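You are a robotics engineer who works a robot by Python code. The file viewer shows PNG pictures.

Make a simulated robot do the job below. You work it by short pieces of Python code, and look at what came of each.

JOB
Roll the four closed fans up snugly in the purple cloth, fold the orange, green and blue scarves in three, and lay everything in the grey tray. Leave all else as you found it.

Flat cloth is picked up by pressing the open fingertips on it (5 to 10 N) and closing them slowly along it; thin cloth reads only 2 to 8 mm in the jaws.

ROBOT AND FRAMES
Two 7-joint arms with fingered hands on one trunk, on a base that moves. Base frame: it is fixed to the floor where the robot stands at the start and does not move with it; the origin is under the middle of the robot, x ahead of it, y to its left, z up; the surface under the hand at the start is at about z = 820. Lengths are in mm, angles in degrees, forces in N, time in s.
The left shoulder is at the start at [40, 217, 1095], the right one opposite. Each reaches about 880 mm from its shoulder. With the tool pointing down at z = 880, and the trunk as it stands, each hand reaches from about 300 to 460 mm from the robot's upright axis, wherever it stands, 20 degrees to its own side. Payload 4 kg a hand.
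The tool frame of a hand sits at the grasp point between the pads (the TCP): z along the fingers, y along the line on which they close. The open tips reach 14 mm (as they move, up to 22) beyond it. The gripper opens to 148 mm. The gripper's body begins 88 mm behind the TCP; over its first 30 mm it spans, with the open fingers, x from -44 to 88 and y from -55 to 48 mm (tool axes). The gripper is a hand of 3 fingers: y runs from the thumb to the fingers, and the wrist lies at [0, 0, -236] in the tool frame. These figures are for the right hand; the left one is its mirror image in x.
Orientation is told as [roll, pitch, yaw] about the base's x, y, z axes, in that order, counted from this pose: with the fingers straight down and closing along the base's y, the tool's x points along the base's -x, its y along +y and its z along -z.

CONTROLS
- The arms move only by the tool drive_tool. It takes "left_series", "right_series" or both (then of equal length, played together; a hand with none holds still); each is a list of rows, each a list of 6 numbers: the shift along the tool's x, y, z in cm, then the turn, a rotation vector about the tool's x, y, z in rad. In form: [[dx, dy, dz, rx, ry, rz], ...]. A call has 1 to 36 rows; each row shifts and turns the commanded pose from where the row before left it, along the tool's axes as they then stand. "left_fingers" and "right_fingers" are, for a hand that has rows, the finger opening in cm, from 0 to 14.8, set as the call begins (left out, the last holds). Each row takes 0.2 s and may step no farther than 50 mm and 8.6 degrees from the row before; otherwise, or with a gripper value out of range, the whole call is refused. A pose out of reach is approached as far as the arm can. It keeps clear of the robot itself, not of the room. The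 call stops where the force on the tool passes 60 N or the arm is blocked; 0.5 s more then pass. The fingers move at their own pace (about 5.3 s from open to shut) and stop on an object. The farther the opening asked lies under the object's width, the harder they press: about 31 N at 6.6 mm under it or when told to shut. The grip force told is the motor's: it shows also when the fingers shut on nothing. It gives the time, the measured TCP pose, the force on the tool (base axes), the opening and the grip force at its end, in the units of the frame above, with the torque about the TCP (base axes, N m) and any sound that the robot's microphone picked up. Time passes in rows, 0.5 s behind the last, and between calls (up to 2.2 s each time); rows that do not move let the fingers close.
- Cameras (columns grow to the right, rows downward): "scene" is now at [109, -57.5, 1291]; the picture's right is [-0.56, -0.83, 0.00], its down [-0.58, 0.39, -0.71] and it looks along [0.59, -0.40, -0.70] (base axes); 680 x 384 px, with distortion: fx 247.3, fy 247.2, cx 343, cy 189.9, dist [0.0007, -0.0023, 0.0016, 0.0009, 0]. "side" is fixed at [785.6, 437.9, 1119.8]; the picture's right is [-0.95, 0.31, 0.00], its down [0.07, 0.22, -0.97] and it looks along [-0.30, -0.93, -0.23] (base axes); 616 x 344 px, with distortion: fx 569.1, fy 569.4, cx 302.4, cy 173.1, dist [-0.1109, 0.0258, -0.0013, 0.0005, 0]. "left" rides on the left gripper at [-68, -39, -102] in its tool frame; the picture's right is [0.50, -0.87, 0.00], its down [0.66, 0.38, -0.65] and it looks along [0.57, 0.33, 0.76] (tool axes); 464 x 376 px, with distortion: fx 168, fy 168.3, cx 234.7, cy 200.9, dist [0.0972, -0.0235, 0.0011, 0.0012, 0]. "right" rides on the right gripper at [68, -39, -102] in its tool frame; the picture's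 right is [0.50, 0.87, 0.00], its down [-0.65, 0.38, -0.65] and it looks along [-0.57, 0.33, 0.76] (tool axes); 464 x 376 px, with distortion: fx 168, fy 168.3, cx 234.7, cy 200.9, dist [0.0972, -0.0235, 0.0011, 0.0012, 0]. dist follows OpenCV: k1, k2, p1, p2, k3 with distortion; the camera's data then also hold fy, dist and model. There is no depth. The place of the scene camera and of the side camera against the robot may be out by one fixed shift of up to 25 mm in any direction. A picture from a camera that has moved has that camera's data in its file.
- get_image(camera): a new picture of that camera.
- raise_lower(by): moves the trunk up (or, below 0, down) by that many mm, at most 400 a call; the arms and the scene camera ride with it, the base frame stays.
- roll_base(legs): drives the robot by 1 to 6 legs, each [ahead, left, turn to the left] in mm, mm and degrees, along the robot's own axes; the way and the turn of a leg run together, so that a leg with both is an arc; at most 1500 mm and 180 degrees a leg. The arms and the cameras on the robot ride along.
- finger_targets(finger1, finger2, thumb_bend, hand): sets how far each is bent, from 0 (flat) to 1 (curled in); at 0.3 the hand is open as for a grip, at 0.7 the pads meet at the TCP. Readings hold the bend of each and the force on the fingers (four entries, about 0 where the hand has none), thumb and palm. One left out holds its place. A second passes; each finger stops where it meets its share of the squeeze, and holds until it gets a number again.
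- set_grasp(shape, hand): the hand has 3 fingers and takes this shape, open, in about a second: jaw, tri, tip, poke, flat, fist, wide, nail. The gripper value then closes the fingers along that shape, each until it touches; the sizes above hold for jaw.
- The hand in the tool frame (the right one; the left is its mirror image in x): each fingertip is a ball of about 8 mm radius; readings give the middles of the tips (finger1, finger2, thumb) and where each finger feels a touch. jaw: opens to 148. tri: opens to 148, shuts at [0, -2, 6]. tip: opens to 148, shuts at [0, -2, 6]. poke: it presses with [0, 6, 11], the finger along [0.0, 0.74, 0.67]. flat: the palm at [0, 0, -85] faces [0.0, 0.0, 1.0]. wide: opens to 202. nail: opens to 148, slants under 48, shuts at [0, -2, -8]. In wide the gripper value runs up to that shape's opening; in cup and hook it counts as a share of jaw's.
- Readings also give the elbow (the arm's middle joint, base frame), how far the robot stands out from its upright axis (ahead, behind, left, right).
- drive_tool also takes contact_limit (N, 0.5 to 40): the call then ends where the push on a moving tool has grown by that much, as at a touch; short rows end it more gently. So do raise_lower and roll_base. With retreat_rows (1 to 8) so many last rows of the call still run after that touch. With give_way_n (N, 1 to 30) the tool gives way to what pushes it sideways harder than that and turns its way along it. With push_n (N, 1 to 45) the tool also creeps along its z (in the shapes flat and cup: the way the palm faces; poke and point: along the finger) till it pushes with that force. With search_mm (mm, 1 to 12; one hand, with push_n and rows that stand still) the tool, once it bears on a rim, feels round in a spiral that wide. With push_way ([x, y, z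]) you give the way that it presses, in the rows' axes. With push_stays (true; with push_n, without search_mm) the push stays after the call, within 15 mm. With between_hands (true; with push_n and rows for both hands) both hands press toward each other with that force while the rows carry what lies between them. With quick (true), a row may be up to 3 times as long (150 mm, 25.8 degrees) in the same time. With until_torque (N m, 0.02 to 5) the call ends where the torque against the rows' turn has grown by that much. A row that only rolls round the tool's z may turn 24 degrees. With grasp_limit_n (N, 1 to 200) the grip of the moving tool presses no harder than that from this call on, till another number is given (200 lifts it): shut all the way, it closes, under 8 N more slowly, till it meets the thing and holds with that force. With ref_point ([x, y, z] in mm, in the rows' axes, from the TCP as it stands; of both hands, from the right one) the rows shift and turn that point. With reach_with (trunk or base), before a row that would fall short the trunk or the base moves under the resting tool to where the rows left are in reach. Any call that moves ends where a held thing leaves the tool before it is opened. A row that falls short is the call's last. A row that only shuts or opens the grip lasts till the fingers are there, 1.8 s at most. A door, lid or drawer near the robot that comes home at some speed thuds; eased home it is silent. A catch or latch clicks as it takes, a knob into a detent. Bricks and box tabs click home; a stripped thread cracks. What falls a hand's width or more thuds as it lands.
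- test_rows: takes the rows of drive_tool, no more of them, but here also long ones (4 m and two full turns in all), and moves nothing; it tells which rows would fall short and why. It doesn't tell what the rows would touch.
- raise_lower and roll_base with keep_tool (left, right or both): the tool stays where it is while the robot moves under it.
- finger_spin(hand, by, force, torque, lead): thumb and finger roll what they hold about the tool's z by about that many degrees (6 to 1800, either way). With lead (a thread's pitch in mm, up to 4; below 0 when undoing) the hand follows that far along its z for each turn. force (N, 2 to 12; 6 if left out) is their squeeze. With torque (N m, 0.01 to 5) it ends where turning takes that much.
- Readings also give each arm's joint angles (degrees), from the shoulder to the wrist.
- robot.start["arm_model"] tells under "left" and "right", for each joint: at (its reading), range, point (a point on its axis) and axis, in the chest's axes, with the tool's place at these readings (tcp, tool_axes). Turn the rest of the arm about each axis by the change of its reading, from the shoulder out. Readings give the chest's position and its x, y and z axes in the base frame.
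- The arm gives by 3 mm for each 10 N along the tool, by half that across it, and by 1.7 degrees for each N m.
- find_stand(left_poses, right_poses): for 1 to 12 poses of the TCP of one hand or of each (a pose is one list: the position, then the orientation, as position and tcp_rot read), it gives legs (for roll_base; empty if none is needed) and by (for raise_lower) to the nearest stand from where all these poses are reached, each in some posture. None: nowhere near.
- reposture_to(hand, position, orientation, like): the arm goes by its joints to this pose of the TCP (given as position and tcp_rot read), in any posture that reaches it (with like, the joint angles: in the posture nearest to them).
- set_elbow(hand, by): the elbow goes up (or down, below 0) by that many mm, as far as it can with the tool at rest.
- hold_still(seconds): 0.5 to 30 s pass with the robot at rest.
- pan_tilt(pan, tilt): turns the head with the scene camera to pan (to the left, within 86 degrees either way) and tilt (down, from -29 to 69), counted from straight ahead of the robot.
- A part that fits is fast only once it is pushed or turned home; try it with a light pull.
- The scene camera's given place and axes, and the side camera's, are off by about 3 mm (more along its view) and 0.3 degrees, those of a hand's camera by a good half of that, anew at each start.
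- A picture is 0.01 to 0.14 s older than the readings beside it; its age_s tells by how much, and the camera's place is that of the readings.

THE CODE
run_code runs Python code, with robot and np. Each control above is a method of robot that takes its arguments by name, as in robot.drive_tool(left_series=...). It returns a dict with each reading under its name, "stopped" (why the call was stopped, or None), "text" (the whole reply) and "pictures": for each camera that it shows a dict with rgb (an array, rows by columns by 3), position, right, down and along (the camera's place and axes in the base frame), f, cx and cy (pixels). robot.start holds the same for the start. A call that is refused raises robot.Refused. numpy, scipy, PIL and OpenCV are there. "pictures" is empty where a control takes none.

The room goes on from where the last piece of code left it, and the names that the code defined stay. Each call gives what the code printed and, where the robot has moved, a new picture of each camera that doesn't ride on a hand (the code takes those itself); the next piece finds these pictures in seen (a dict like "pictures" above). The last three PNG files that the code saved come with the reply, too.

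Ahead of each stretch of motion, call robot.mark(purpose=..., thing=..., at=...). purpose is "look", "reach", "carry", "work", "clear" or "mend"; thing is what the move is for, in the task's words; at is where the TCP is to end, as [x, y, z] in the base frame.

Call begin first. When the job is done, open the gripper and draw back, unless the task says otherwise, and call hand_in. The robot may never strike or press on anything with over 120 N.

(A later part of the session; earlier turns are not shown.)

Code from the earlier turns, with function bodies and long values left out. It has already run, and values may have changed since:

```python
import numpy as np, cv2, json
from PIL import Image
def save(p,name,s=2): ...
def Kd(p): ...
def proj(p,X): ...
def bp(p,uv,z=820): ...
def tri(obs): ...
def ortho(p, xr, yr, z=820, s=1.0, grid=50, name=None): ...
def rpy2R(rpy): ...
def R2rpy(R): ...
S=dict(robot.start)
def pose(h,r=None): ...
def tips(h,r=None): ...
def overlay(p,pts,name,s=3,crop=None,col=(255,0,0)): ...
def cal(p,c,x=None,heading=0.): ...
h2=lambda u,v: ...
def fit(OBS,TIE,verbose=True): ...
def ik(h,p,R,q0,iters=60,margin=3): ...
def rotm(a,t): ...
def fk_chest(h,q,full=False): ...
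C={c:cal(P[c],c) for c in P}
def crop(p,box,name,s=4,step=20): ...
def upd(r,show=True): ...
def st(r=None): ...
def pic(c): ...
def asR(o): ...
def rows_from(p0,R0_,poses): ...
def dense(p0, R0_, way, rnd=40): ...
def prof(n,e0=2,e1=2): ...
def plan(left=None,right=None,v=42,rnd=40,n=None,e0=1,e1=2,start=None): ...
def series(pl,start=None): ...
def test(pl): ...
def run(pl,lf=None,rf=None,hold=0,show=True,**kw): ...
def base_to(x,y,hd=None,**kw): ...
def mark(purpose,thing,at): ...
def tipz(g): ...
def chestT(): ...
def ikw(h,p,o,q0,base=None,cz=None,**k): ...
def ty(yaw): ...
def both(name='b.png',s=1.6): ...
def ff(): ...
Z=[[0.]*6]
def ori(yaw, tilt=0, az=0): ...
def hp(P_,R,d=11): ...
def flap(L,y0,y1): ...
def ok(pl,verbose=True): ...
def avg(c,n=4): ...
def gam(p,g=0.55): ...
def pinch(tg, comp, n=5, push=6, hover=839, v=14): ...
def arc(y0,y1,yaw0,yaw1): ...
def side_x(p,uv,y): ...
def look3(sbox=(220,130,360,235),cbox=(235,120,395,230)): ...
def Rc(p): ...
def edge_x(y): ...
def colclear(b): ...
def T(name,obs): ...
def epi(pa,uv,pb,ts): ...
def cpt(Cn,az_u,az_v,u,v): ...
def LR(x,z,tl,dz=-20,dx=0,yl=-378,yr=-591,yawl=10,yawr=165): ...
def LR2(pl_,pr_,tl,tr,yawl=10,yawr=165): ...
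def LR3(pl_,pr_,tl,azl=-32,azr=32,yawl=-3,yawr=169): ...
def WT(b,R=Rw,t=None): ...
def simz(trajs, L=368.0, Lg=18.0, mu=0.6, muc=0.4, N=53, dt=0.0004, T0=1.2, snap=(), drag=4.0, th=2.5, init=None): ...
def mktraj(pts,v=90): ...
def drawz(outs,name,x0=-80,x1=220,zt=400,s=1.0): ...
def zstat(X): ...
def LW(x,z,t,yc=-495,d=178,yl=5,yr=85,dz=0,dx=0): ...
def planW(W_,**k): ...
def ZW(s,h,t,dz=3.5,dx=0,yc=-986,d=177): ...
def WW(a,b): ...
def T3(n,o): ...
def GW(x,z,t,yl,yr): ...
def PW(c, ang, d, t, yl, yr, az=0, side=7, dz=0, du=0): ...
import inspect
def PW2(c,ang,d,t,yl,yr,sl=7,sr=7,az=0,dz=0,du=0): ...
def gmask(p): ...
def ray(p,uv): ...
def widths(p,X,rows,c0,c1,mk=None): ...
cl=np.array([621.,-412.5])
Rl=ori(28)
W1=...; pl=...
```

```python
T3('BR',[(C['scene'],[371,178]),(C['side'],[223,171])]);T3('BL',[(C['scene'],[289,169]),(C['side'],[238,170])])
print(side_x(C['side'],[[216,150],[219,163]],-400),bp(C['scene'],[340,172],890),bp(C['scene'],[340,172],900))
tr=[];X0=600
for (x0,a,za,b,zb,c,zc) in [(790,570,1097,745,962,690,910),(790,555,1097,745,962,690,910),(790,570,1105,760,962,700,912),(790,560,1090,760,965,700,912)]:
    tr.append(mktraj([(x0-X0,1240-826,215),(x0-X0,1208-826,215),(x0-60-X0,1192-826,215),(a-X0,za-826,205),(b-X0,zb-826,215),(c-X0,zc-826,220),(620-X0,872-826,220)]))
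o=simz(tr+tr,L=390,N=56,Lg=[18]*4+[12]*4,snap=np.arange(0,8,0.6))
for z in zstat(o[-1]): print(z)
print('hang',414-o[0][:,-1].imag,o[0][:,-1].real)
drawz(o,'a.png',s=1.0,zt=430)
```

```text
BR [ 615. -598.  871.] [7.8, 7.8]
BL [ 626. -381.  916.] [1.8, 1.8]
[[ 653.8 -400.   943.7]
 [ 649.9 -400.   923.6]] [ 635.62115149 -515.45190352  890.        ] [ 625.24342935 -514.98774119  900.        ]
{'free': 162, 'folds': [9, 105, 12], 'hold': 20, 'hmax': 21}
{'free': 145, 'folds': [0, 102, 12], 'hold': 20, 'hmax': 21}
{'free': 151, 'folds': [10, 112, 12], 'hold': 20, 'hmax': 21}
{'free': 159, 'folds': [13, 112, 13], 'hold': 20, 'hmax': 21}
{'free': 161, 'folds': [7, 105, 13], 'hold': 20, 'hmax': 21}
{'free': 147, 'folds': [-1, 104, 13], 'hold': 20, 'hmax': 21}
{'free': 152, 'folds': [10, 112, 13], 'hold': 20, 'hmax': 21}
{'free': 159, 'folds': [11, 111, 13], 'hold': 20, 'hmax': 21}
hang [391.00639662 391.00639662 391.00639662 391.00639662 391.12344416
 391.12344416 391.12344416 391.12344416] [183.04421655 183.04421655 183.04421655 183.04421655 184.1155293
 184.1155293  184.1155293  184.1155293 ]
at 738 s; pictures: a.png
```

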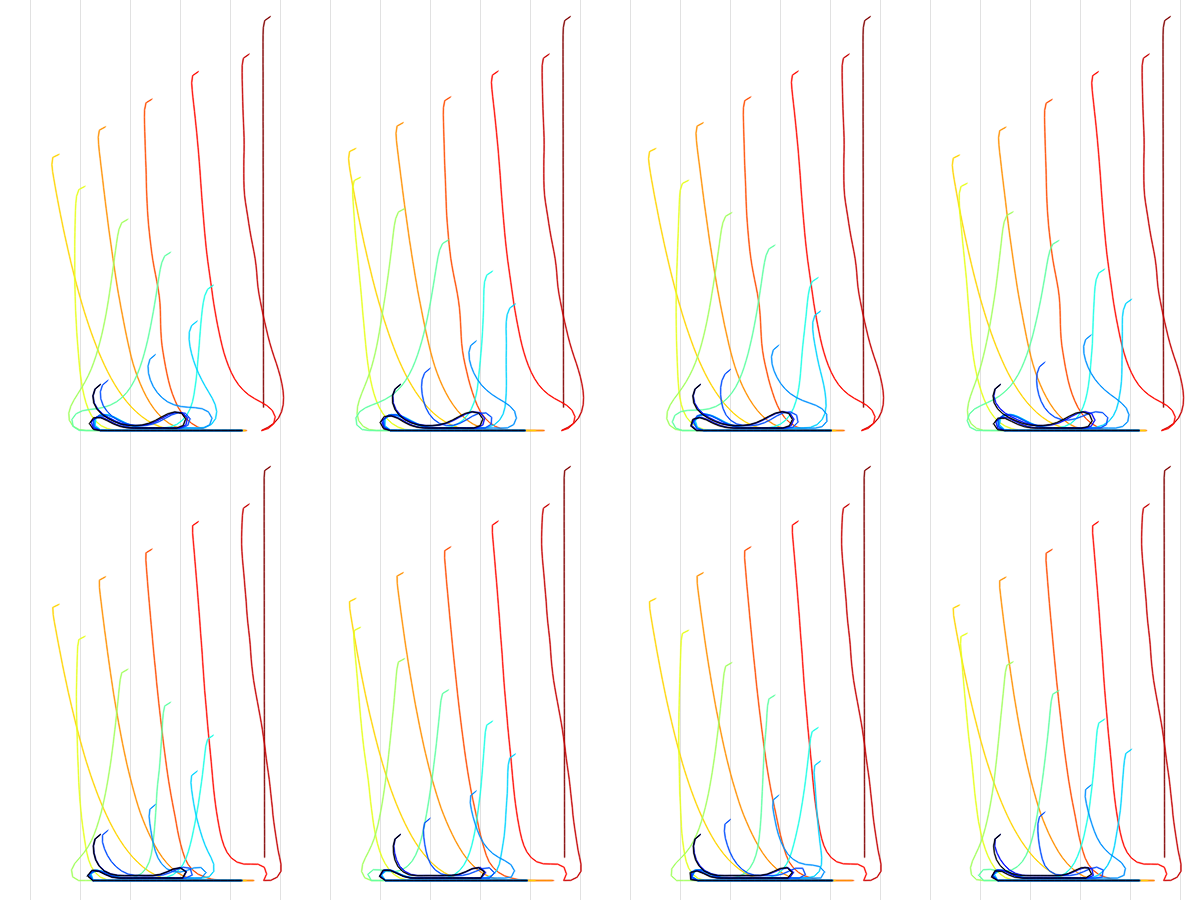

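```python
src=inspect.getsource(simz).replace('def simz(','def simz2(').replace("X[:,0]=p0;X[:,1]=p1;Vv[:,:2]=0","hb=t<Trel;X[hb,0]=p0[hb];X[hb,1]=p1[hb];Vv[hb,:2]=0").replace("Tend=max(t[-1,0] for t in trajs)+0.8","Trel=np.array([t[-1,0] for t in trajs])+0.2;Tend=max(t[-1,0] for t in trajs)+1.2")
exec(src)
tr=[];X0=600
for (x0,a,za,b,zb,c,zc,e,ze) in [(765,555,1110,765,962,715,915,612,874),(765,550,1112,775,965,720,915,605,876),(765,555,1106,775,970,720,915,620,872),(775,545,1112,770,958,720,915,600,876)]:
    tr.append(mktraj([(x0-X0,1245-826,215),(x0-15-X0,1210-826,215),(x0-75-X0,1194-826,215),(a-X0,za-826,205),(b-X0,zb-826,215),(c-X0,zc-826,220),(e-X0,ze-826,225)]))
o=simz2(tr+tr,L=388,N=56,Lg=[17]*4+[12]*4,snap=np.arange(0,9,0.6))
for z in zstat(o[-1]): print(z)
drawz(o,'a.png',s=1.0,zt=430)
```

```text
{'free': 127, 'folds': [-1, 108], 'hold': -20, 'hmax': 17}
{'free': 120, 'folds': [0, 110], 'hold': -25, 'hmax': 17}
{'free': 132, 'folds': [8, 120], 'hold': -11, 'hmax': 18}
{'free': 115, 'folds': [-8, 101], 'hold': -32, 'hmax': 17}
{'free': 128, 'folds': [-4, 107], 'hold': -24, 'hmax': 13}
{'free': 121, 'folds': [-1, 109], 'hold': -32, 'hmax': 13}
{'free': 133, 'folds': [6, 120], 'hold': -16, 'hmax': 13}
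{'free': 116, 'folds': [-11, 100], 'hold': -38, 'hmax': 13}
at 738 s; pictures: a.png
```

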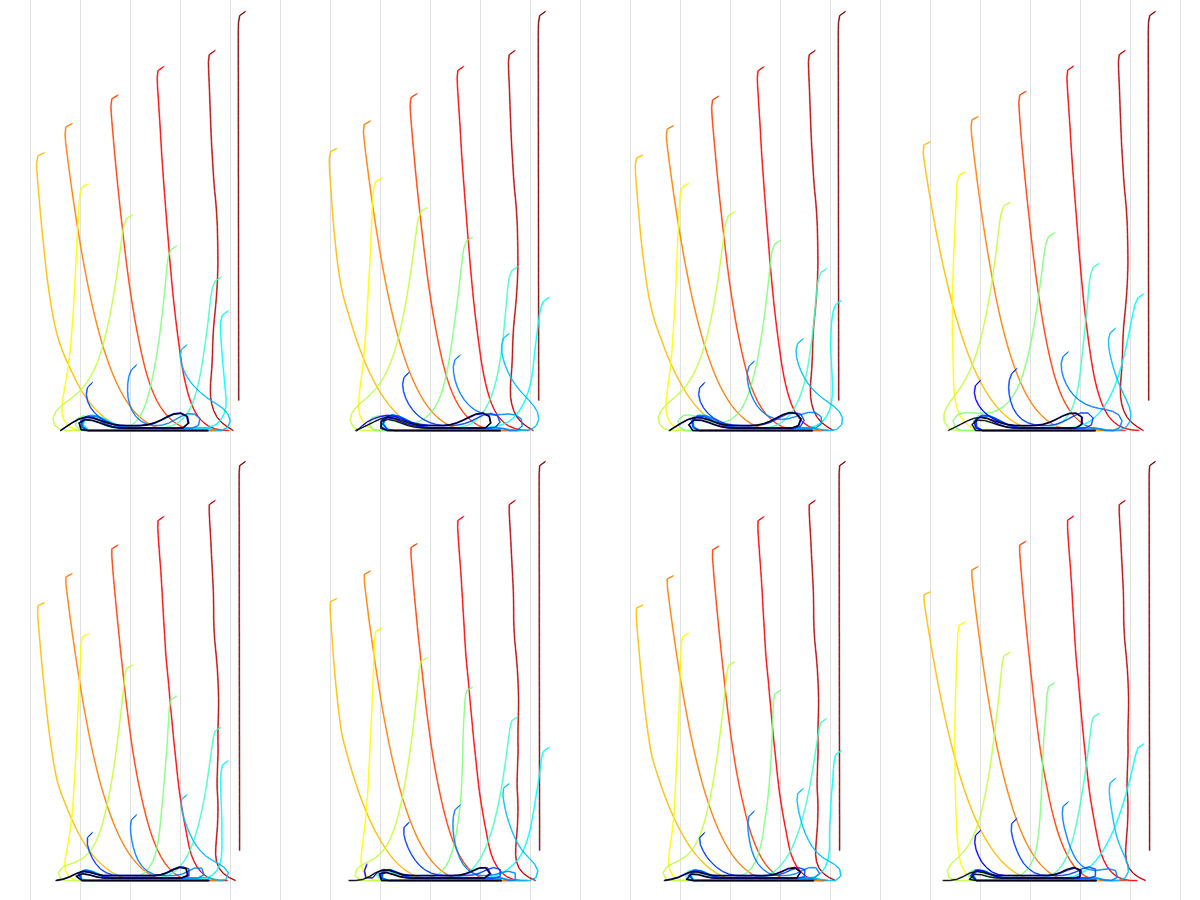

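```python
mark('carry','green scarf',[632,-965,1272])
base_to(7,-950,-1.2)
upd(robot.pan_tilt(pan=-4,tilt=46),show=False)
avg('scene',4);avg('side',4)
crop(gam(C['scene'],0.7),(215,0,440,230),'sc.png',4,10)
crop(gam(C['side'],0.6),(140,60,250,190),'sd.png',7,10)
```

```text
t 741.6 stopped: None base [9.6, -937.8, -0.9] chest [16.7, -935.9, 1184.6]
  left [629.1, -847.8, 1283.9] [-11.2, -28.0, 15.7] F [0.3, -1.6, -0.5] gap 0.0 g 30.1 q [133, 19, -108, 73, -100, 94, -53]
  right [622.9, -1043.7, 1283.8] [-13.4, 27.8, 161.9] F [0.4, 3.4, 0.1] gap 0.0 g 30.3 q [136, 20, -112, 75, -94, 89, -51]
at 743 s; pictures: scene, side, sc.png, sd.png
```

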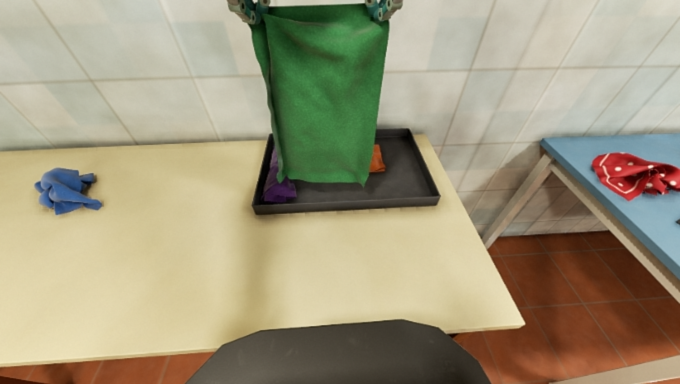

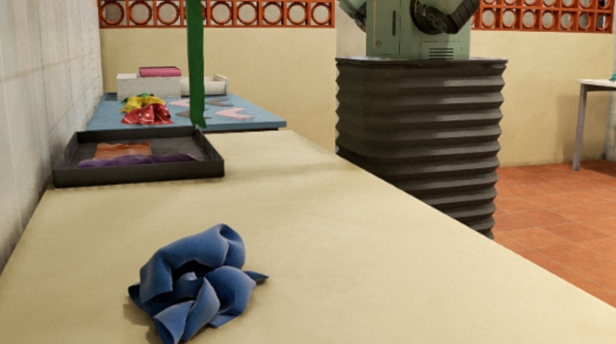

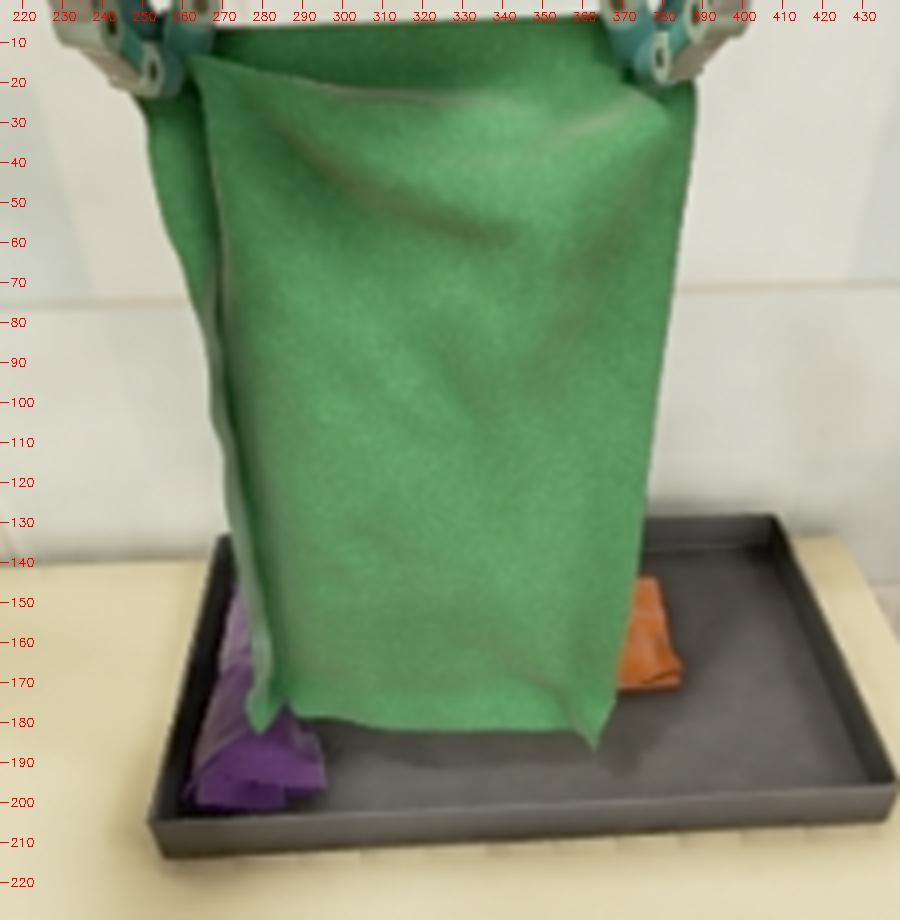

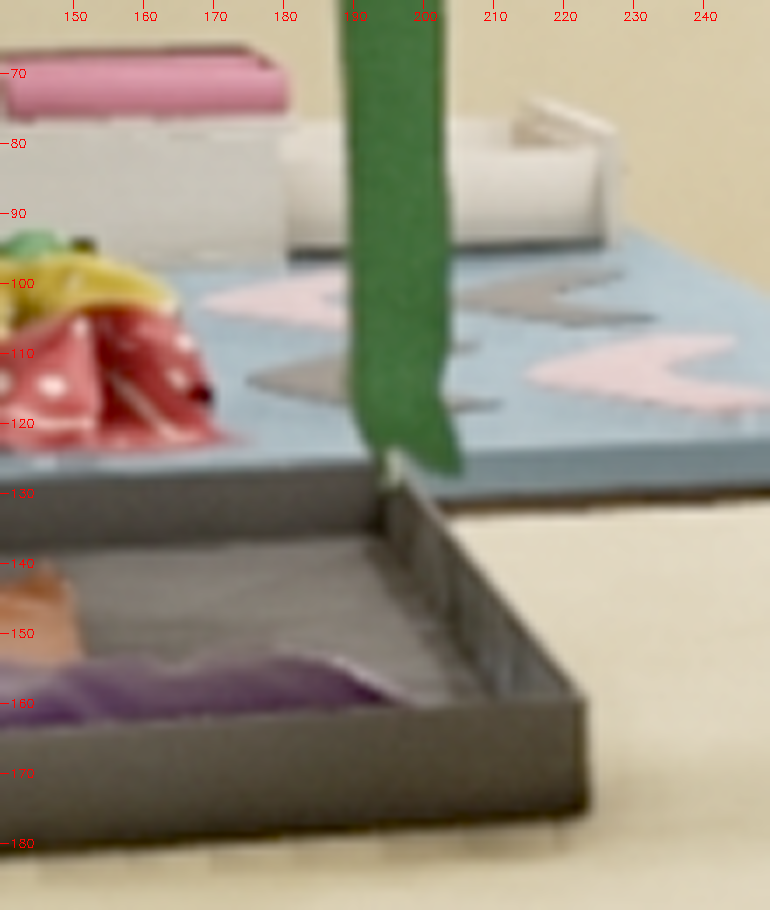

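```python
T3('BL',[(C['scene'],[280,183]),(C['side'],[205,127.5])]);T3('BR',[(C['scene'],[363,187]),(C['side'],[194,130])])
print(side_x(C['side'],[[189.5,112],[202.5,112],[192,123]],-845))
for z in(895,905,915): print(z,bp(C['scene'],[[288,179],[325,182],[355,182]],z).round())
widths(C['scene'],630,range(30,185,15),245,400)
```

```text
BL [ 610. -820.  916.] [1.2, 1.2]
BR [  609. -1038.   879.] [3.2, 3.2]
[[ 639.  -845.   947.4]
 [ 609.8 -845.   946.3]
 [ 634.3 -845.   922.4]]
895 [[  647.  -834.   895.]
 [  626.  -936.   895.]
 [  618. -1017.   895.]]
905 [[  636.  -837.   905.]
 [  615.  -936.   905.]
 [  608. -1015.   905.]]
915 [[  625.  -839.   915.]
 [  605.  -936.   915.]
 [  598. -1014.   915.]]
30 [-832. 1254.] [-1065.  1248.] w 234
45 [-829. 1232.] [-1065.  1225.] w 236
60 [-830. 1207.] [-1064.  1199.] w 234
75 [-834. 1181.] [-1063.  1172.] w 229
90 [-835. 1152.] [-1063.  1142.] w 227
105 [-830. 1121.] [-1062.  1110.] w 231
120 [-831. 1087.] [-1061.  1074.] w 229
135 [-824. 1049.] [-1065.  1034.] w 241
150 [-827. 1007.] [-1059.   991.] w 232
165 [-823.  961.] [-1052.   943.] w 230
180 [-808.  910.] [-1053.   888.] w 246
at 743 s; pictures: none, as the robot has not moved
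```

```python
def GP(x,y,z,t,dz=-8,du=0,d=191): return PW2([x,y,z],-1.2,d,t,15,165,4,4,dz=dz,du=du)
mark('work','fold the green scarf in three into the grey tray',[572,-1005,1208])
W1=[GP(636,-960,1245,30,-6),GP(630,-964,1213,29),GP(612,-984,1211,27),GP(572,-1008,1208,24)]
pl=planW(W1,v=12,rnd=12);print(len(pl['left']))
if ok(pl):
    run(pl,hold=1)
    avg('scene',4);avg('side',4)
    crop(gam(C['scene'],0.7),(215,20,440,230),'sc.png',5,10)
    crop(gam(C['side'],0.6),(150,40,250,190),'sd.png',6,10)
    widths(C['scene'],592,range(60,205,15),245,440)
```

```text
14
t 746.8 stopped: None base [9.6, -937.8, -0.9] chest [16.5, -935.6, 1184.6]
  left [568.3, -912.3, 1212.0] [-10.1, -22.3, 14.7] F [0.9, -0.5, -0.3] gap 0.0 g 30.3 q [130, 16, -105, 88, -100, 92, -35]
  right [565.2, -1104.6, 1227.7] [-11.2, 22.0, 162.6] F [0.6, 1.8, -0.3] gap 0.0 g 30.4 q [137, 32, -113, 93, -95, 89, -46]
   err left [-0.4 -0.7  0.1] 0.4 rows 15
   err right [ 0.5 -0.2 -0.1] 0.4 rows 15
60 [-892. 1218.] [-1139.  1209.] w 248
75 [-895. 1193.] [-1139.  1184.] w 244
90 [-896. 1166.] [-1140.  1156.] w 243
105 [-894. 1137.] [-1139.  1125.] w 245
120 [-898. 1105.] [-1140.  1092.] w 242
135 [-899. 1070.] [-1139.  1055.] w 240
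150 [-899. 1031.] [-1145.  1013.] w 246
165 [-901.  987.] [-1147.   967.] w 246
180 [-894.  939.] [-1146.   916.] w 252
195 [-891.  884.] [-1142.   859.] w 252
at 747 s; pictures: scene, side, sc.png, sd.png
```

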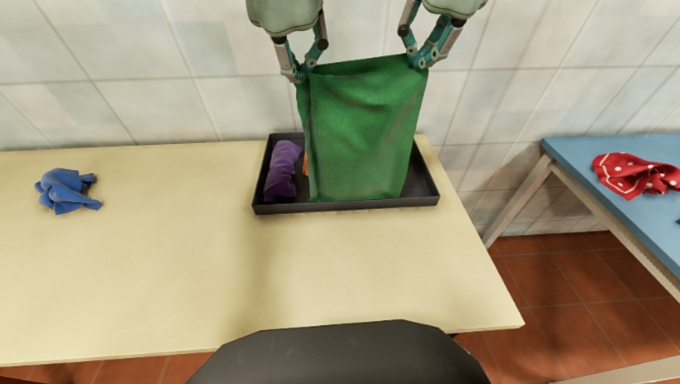

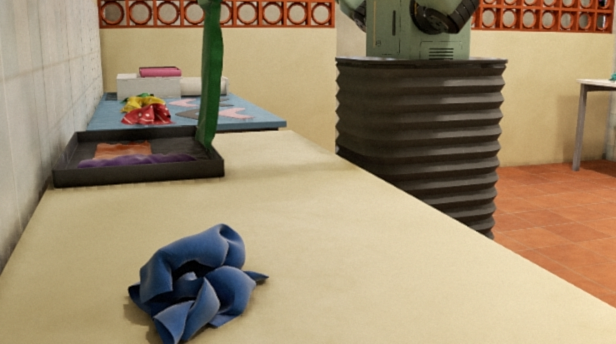

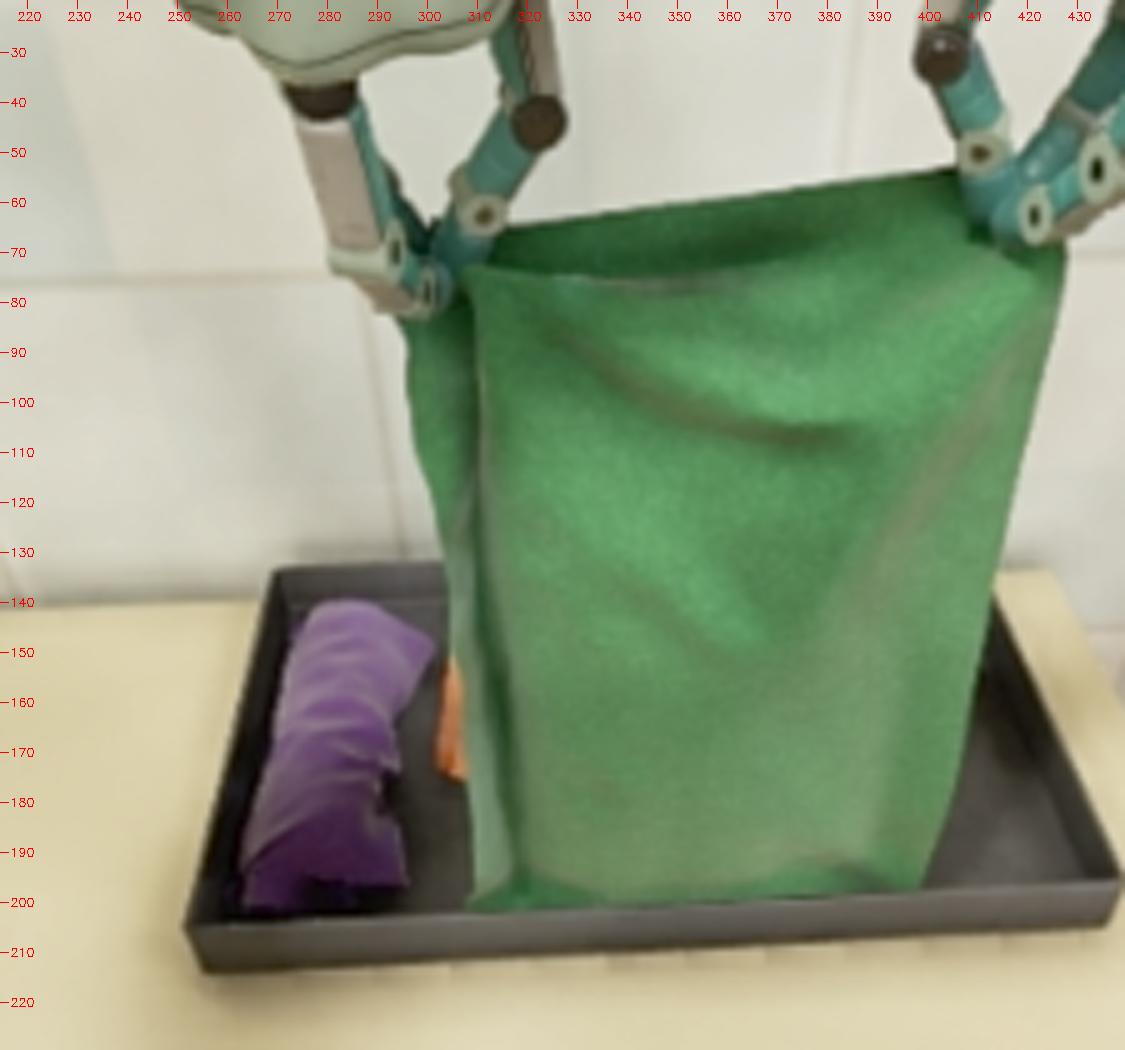

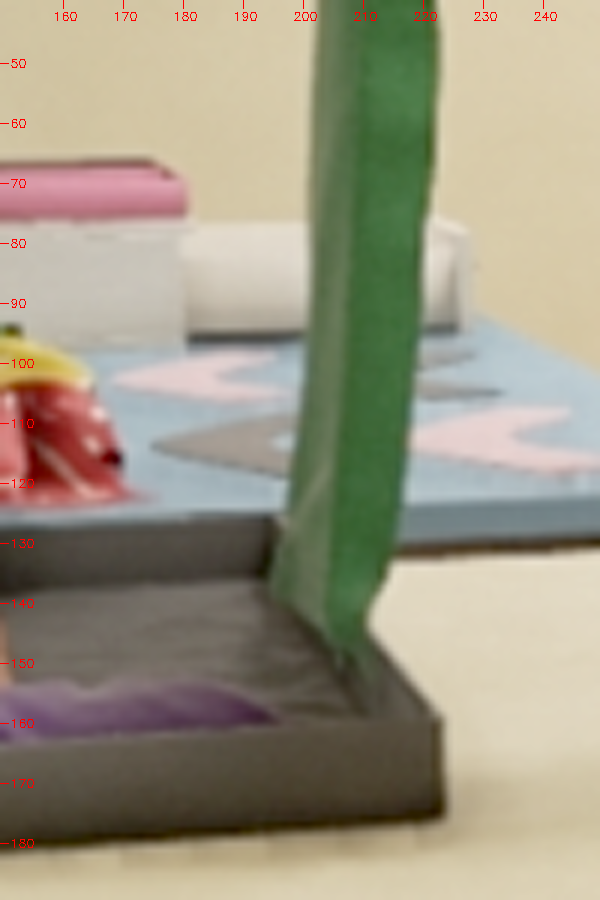

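```python
mark('work','fold the green scarf in three into the grey tray',[655,-988,1140])
W1=[GP(574,-992,1202,24),GP(594,-988,1186,25),GP(616,-986,1162,26),GP(660,-986,1138,29)]
pl=planW(W1,v=12,rnd=10);print(len(pl['left']))
if ok(pl):
    run(pl,hold=1)
    avg('scene',4);avg('side',4)
    crop(gam(C['scene'],0.7),(235,60,440,230),'sc.png',6,10)
    crop(gam(C['side'],0.6),(130,40,250,190),'sd.png',6,10)
    both('b.png',1.8)
```

```text
12
t 749.7 stopped: None base [9.6, -937.8, -0.9] chest [17.4, -935.4, 1184.6]
  left [656.2, -889.4, 1141.1] [-10.9, -26.9, 15.4] F [0.3, -1.0, 0.1] gap 0.0 g 29.9 q [120, 16, -109, 80, -108, 82, -36]
  right [652.3, -1082.0, 1156.5] [-12.0, 26.6, 162.2] F [0.0, 2.4, 0.0] gap 0.0 g 30.1 q [124, 26, -114, 84, -102, 78, -42]
   err left [ 0.5  0.2 -0.3] 0.4 rows 13
   err right [ 0.6  0.4 -0.8] 0.5 rows 13
at 750 s; pictures: scene, side, sc.png, sd.png, b.png
```

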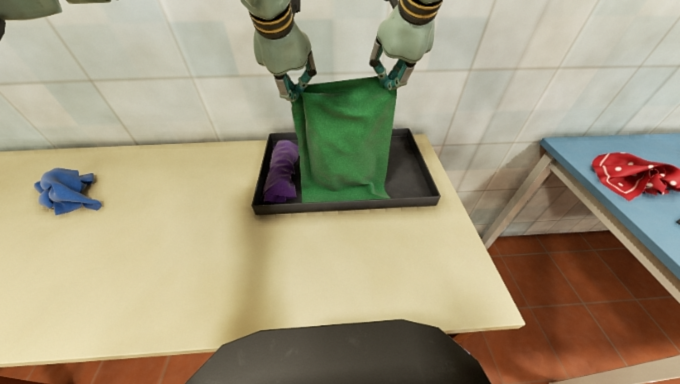

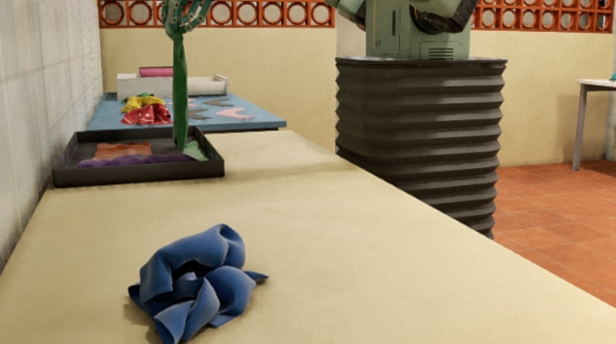

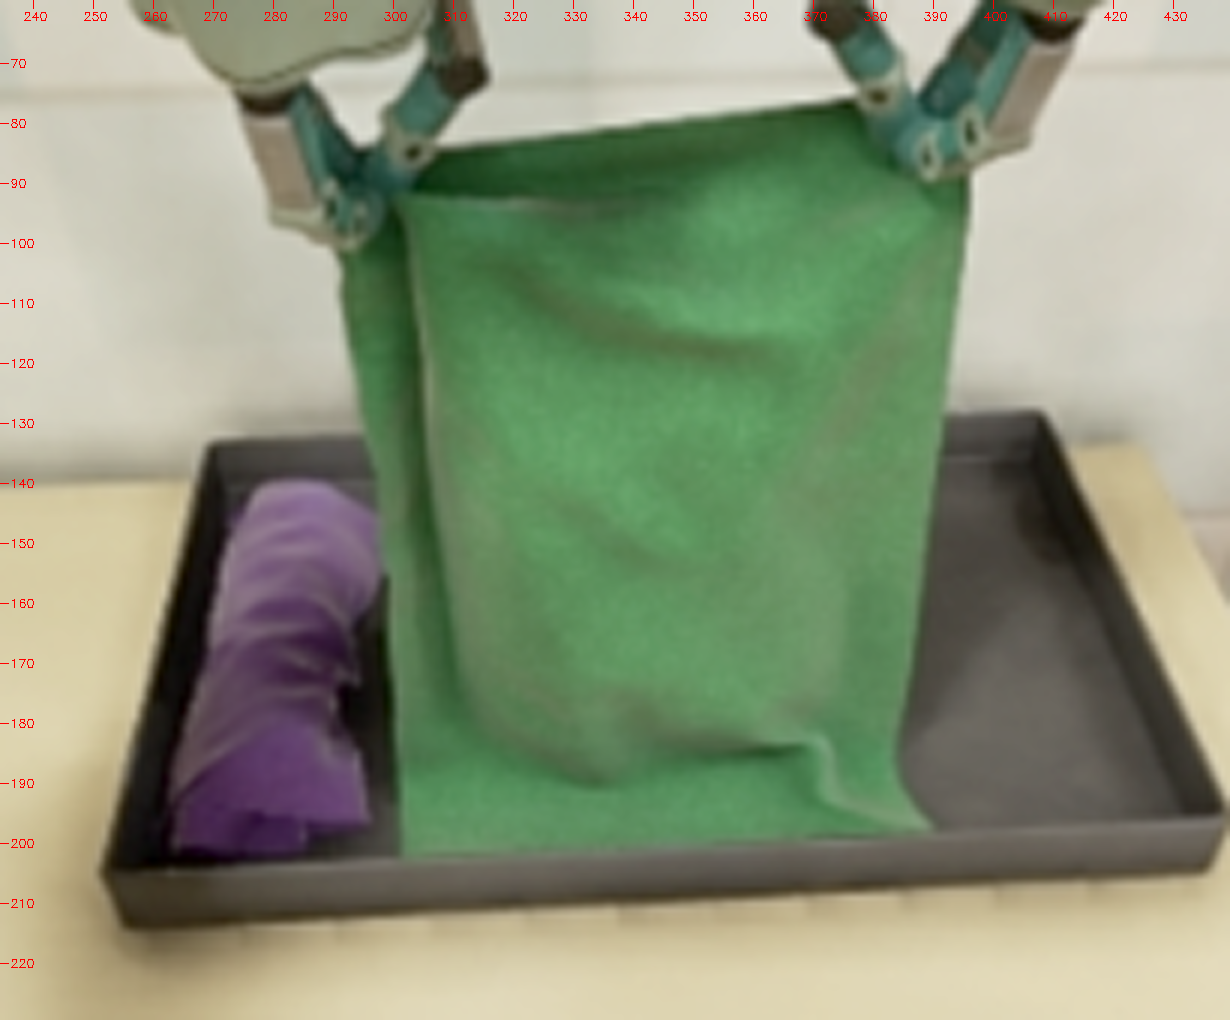

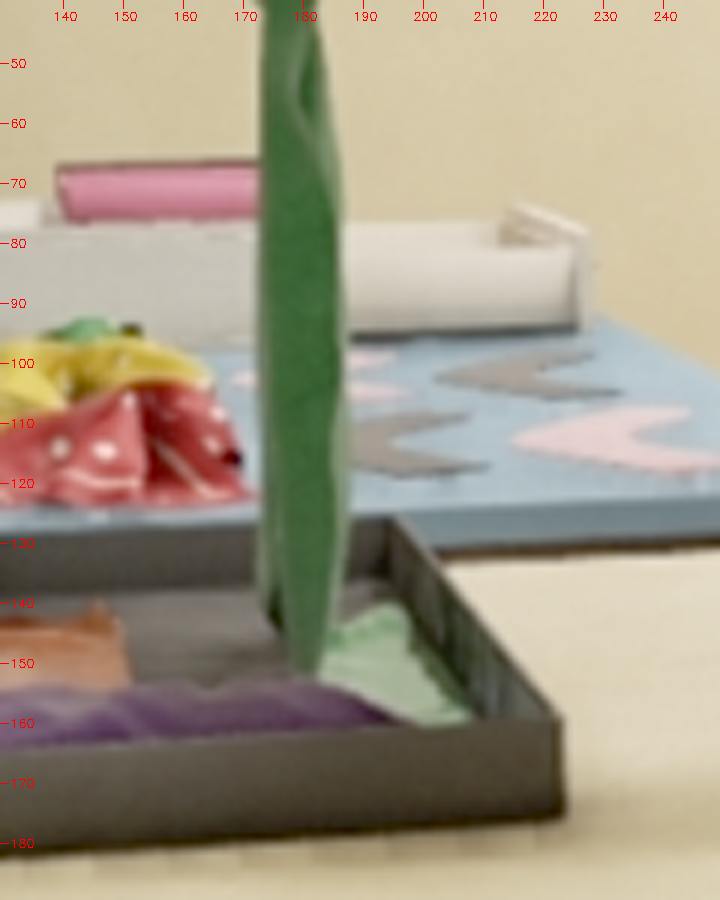

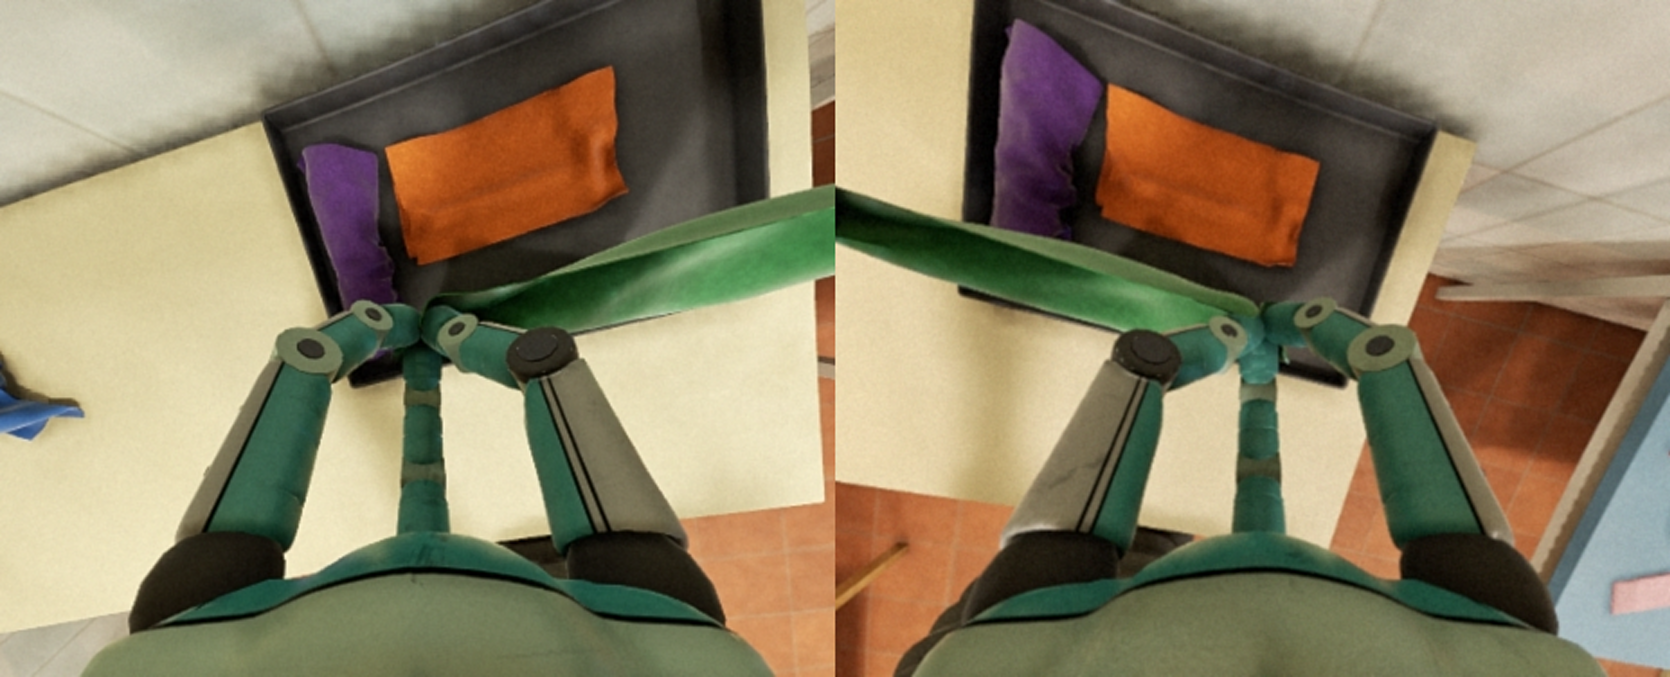

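```python
mark('work','fold the green scarf in three into the grey tray',[772,-990,1094])
pl=planW([GP(772,-990,1094,40,d=192)],v=20);print(len(pl['left']))
if ok(pl):
    run(pl,hold=1)
    avg('scene',4);avg('side',4);avg('left',3);avg('right',3)
    crop(gam(C['scene'],0.7),(235,60,440,230),'sc.png',6,10)
    crop(gam(C['side'],0.6),(100,30,250,190),'sd.png',6,10)
    a=[ortho(gam(C[c],0.8),(560,800),(-1180,-800),z=830,s=2.0,grid=20) for c in('left','right')]
    Image.fromarray(np.hstack(a)).save('o.png')
```

```text
8
t 752.3 stopped: None base [9.6, -937.8, -0.9] chest [18.1, -935.5, 1184.6]
  left [765.5, -893.2, 1096.4] [-15.4, -37.4, 17.6] F [-0.3, -1.8, -0.2] gap 0.0 g 30.3 q [109, 11, -110, 63, -116, 67, -37]
  right [761.9, -1087.7, 1112.2] [-17.3, 37.1, 159.3] F [0.1, 3.5, -0.2] gap 0.0 g 29.9 q [112, 22, -113, 68, -110, 62, -41]
   err left [-0.2 -0.1  0.5] 0.4 rows 9
   err right [ 0.3 -0.8  0.3] 0.4 rows 9
at 753 s; pictures: scene, side, sc.png, sd.png, o.png
```

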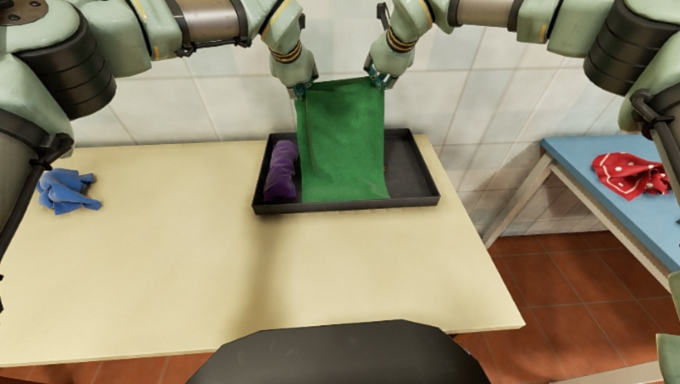

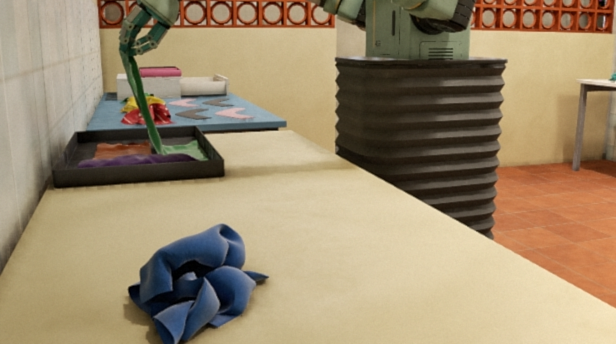

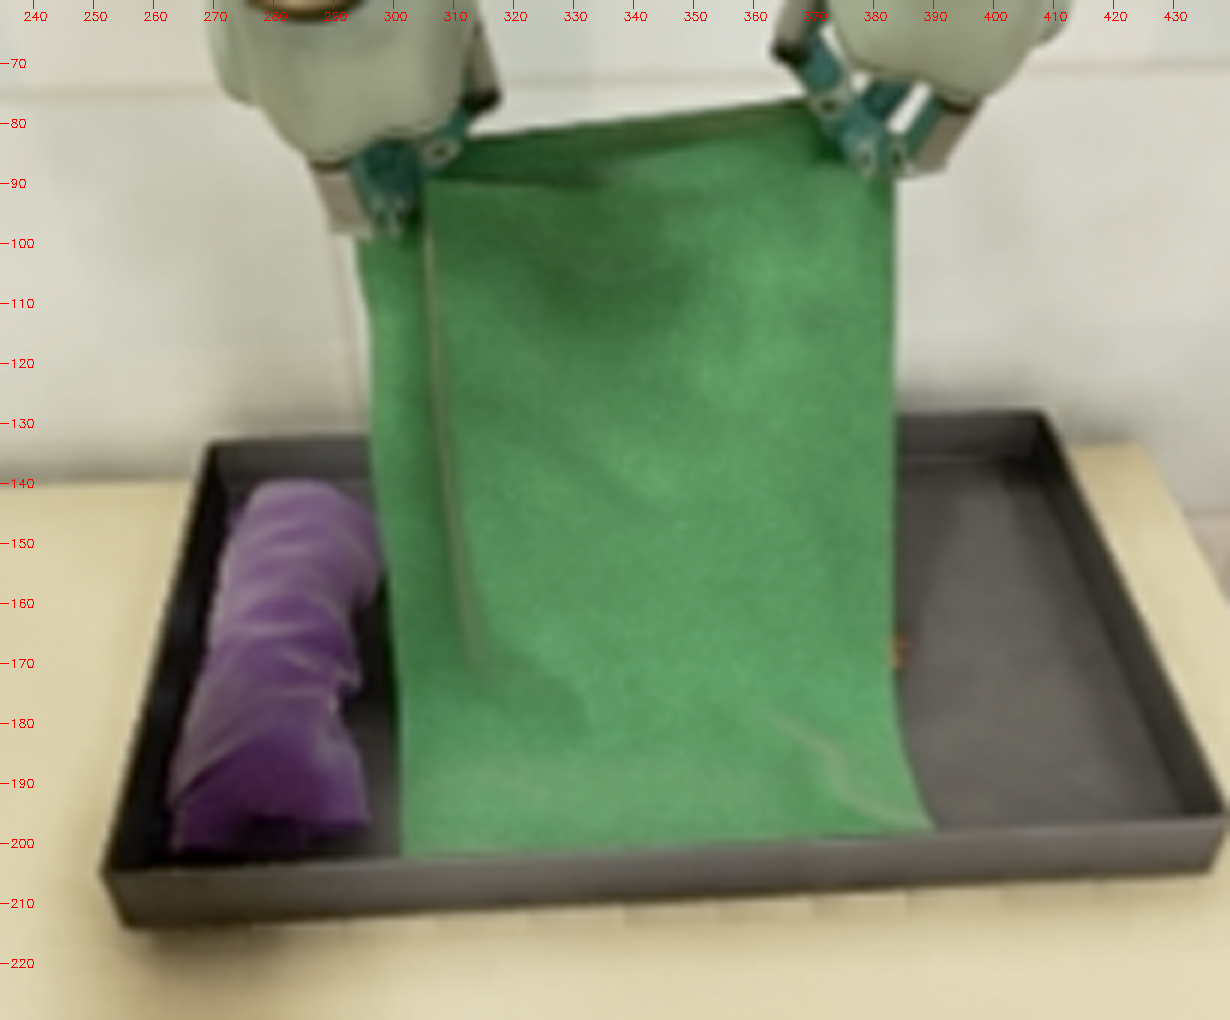

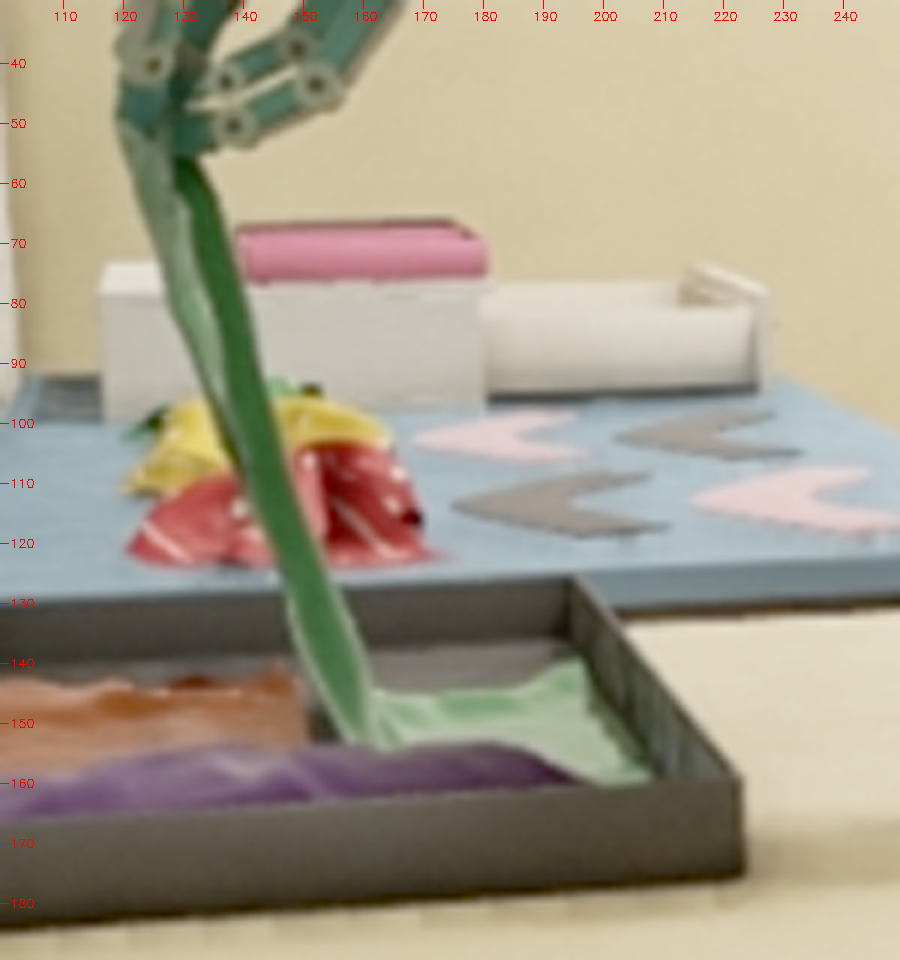

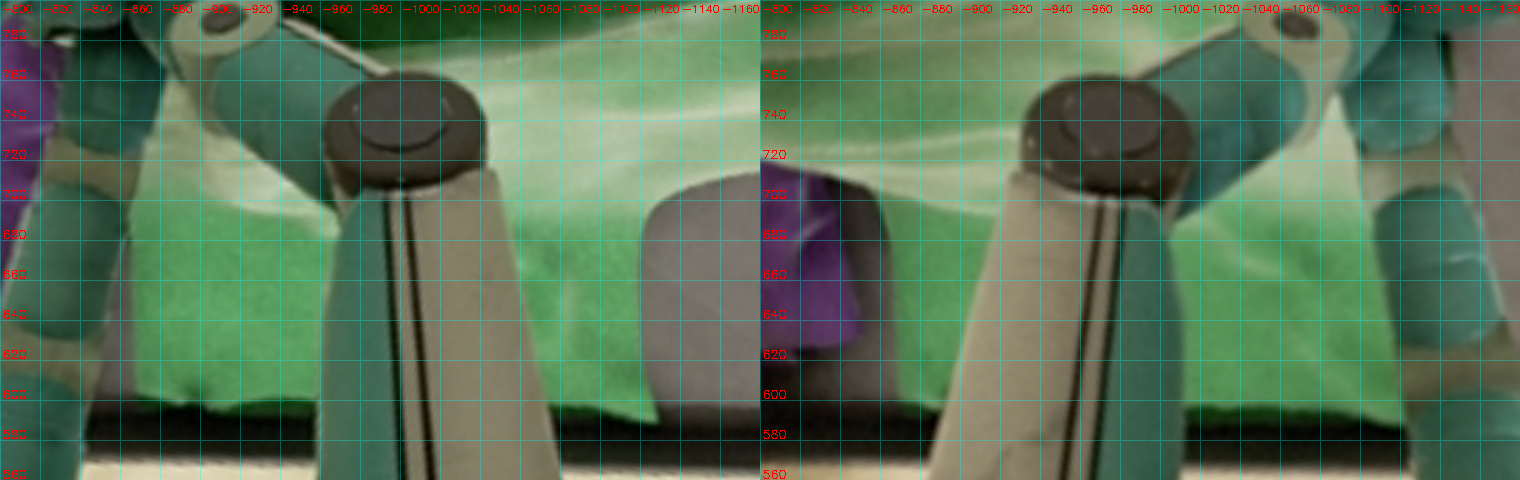

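```python
mark('work','fold the green scarf in three into the grey tray',[594,-992,957])
pl=planW([GP(756,-991,1064,37),GP(594,-992,957,20)],v=22,rnd=15);print(len(pl['left']))
if ok(pl):
    run(pl,hold=1)
    avg('scene',4);avg('side',4);avg('left',3);avg('right',3)
    both('b.png',1.8)
    crop(gam(C['side'],0.6),(120,60,250,190),'sd.png',7,10)
    a=[ortho(gam(C[c],0.8),(560,800),(-1180,-800),z=833,s=2.0,grid=20) for c in('left','right')]
    Image.fromarray(np.hstack(a)).save('o.png')
```

```text
12
t 756.2 stopped: None base [9.6, -937.8, -0.9] chest [17.2, -935.5, 1184.8]
  left [592.4, -895.2, 960.5] [-8.4, -18.9, 14.7] F [0.8, -1.0, 0.1] gap 0.0 g 29.7 q [105, 18, -113, 96, -118, 74, -16]
  right [587.6, -1087.6, 977.3] [-9.7, 18.3, 162.9] F [0.3, 1.8, 0.1] gap 0.0 g 29.9 q [111, 31, -119, 102, -113, 68, -22]
   err left [ 0.8  0.4 -0.7] 0.7 rows 13
   err right [0.1 0.8 0.1] 0.2 rows 13
at 756 s; pictures: scene, side, b.png, sd.png, o.png
```

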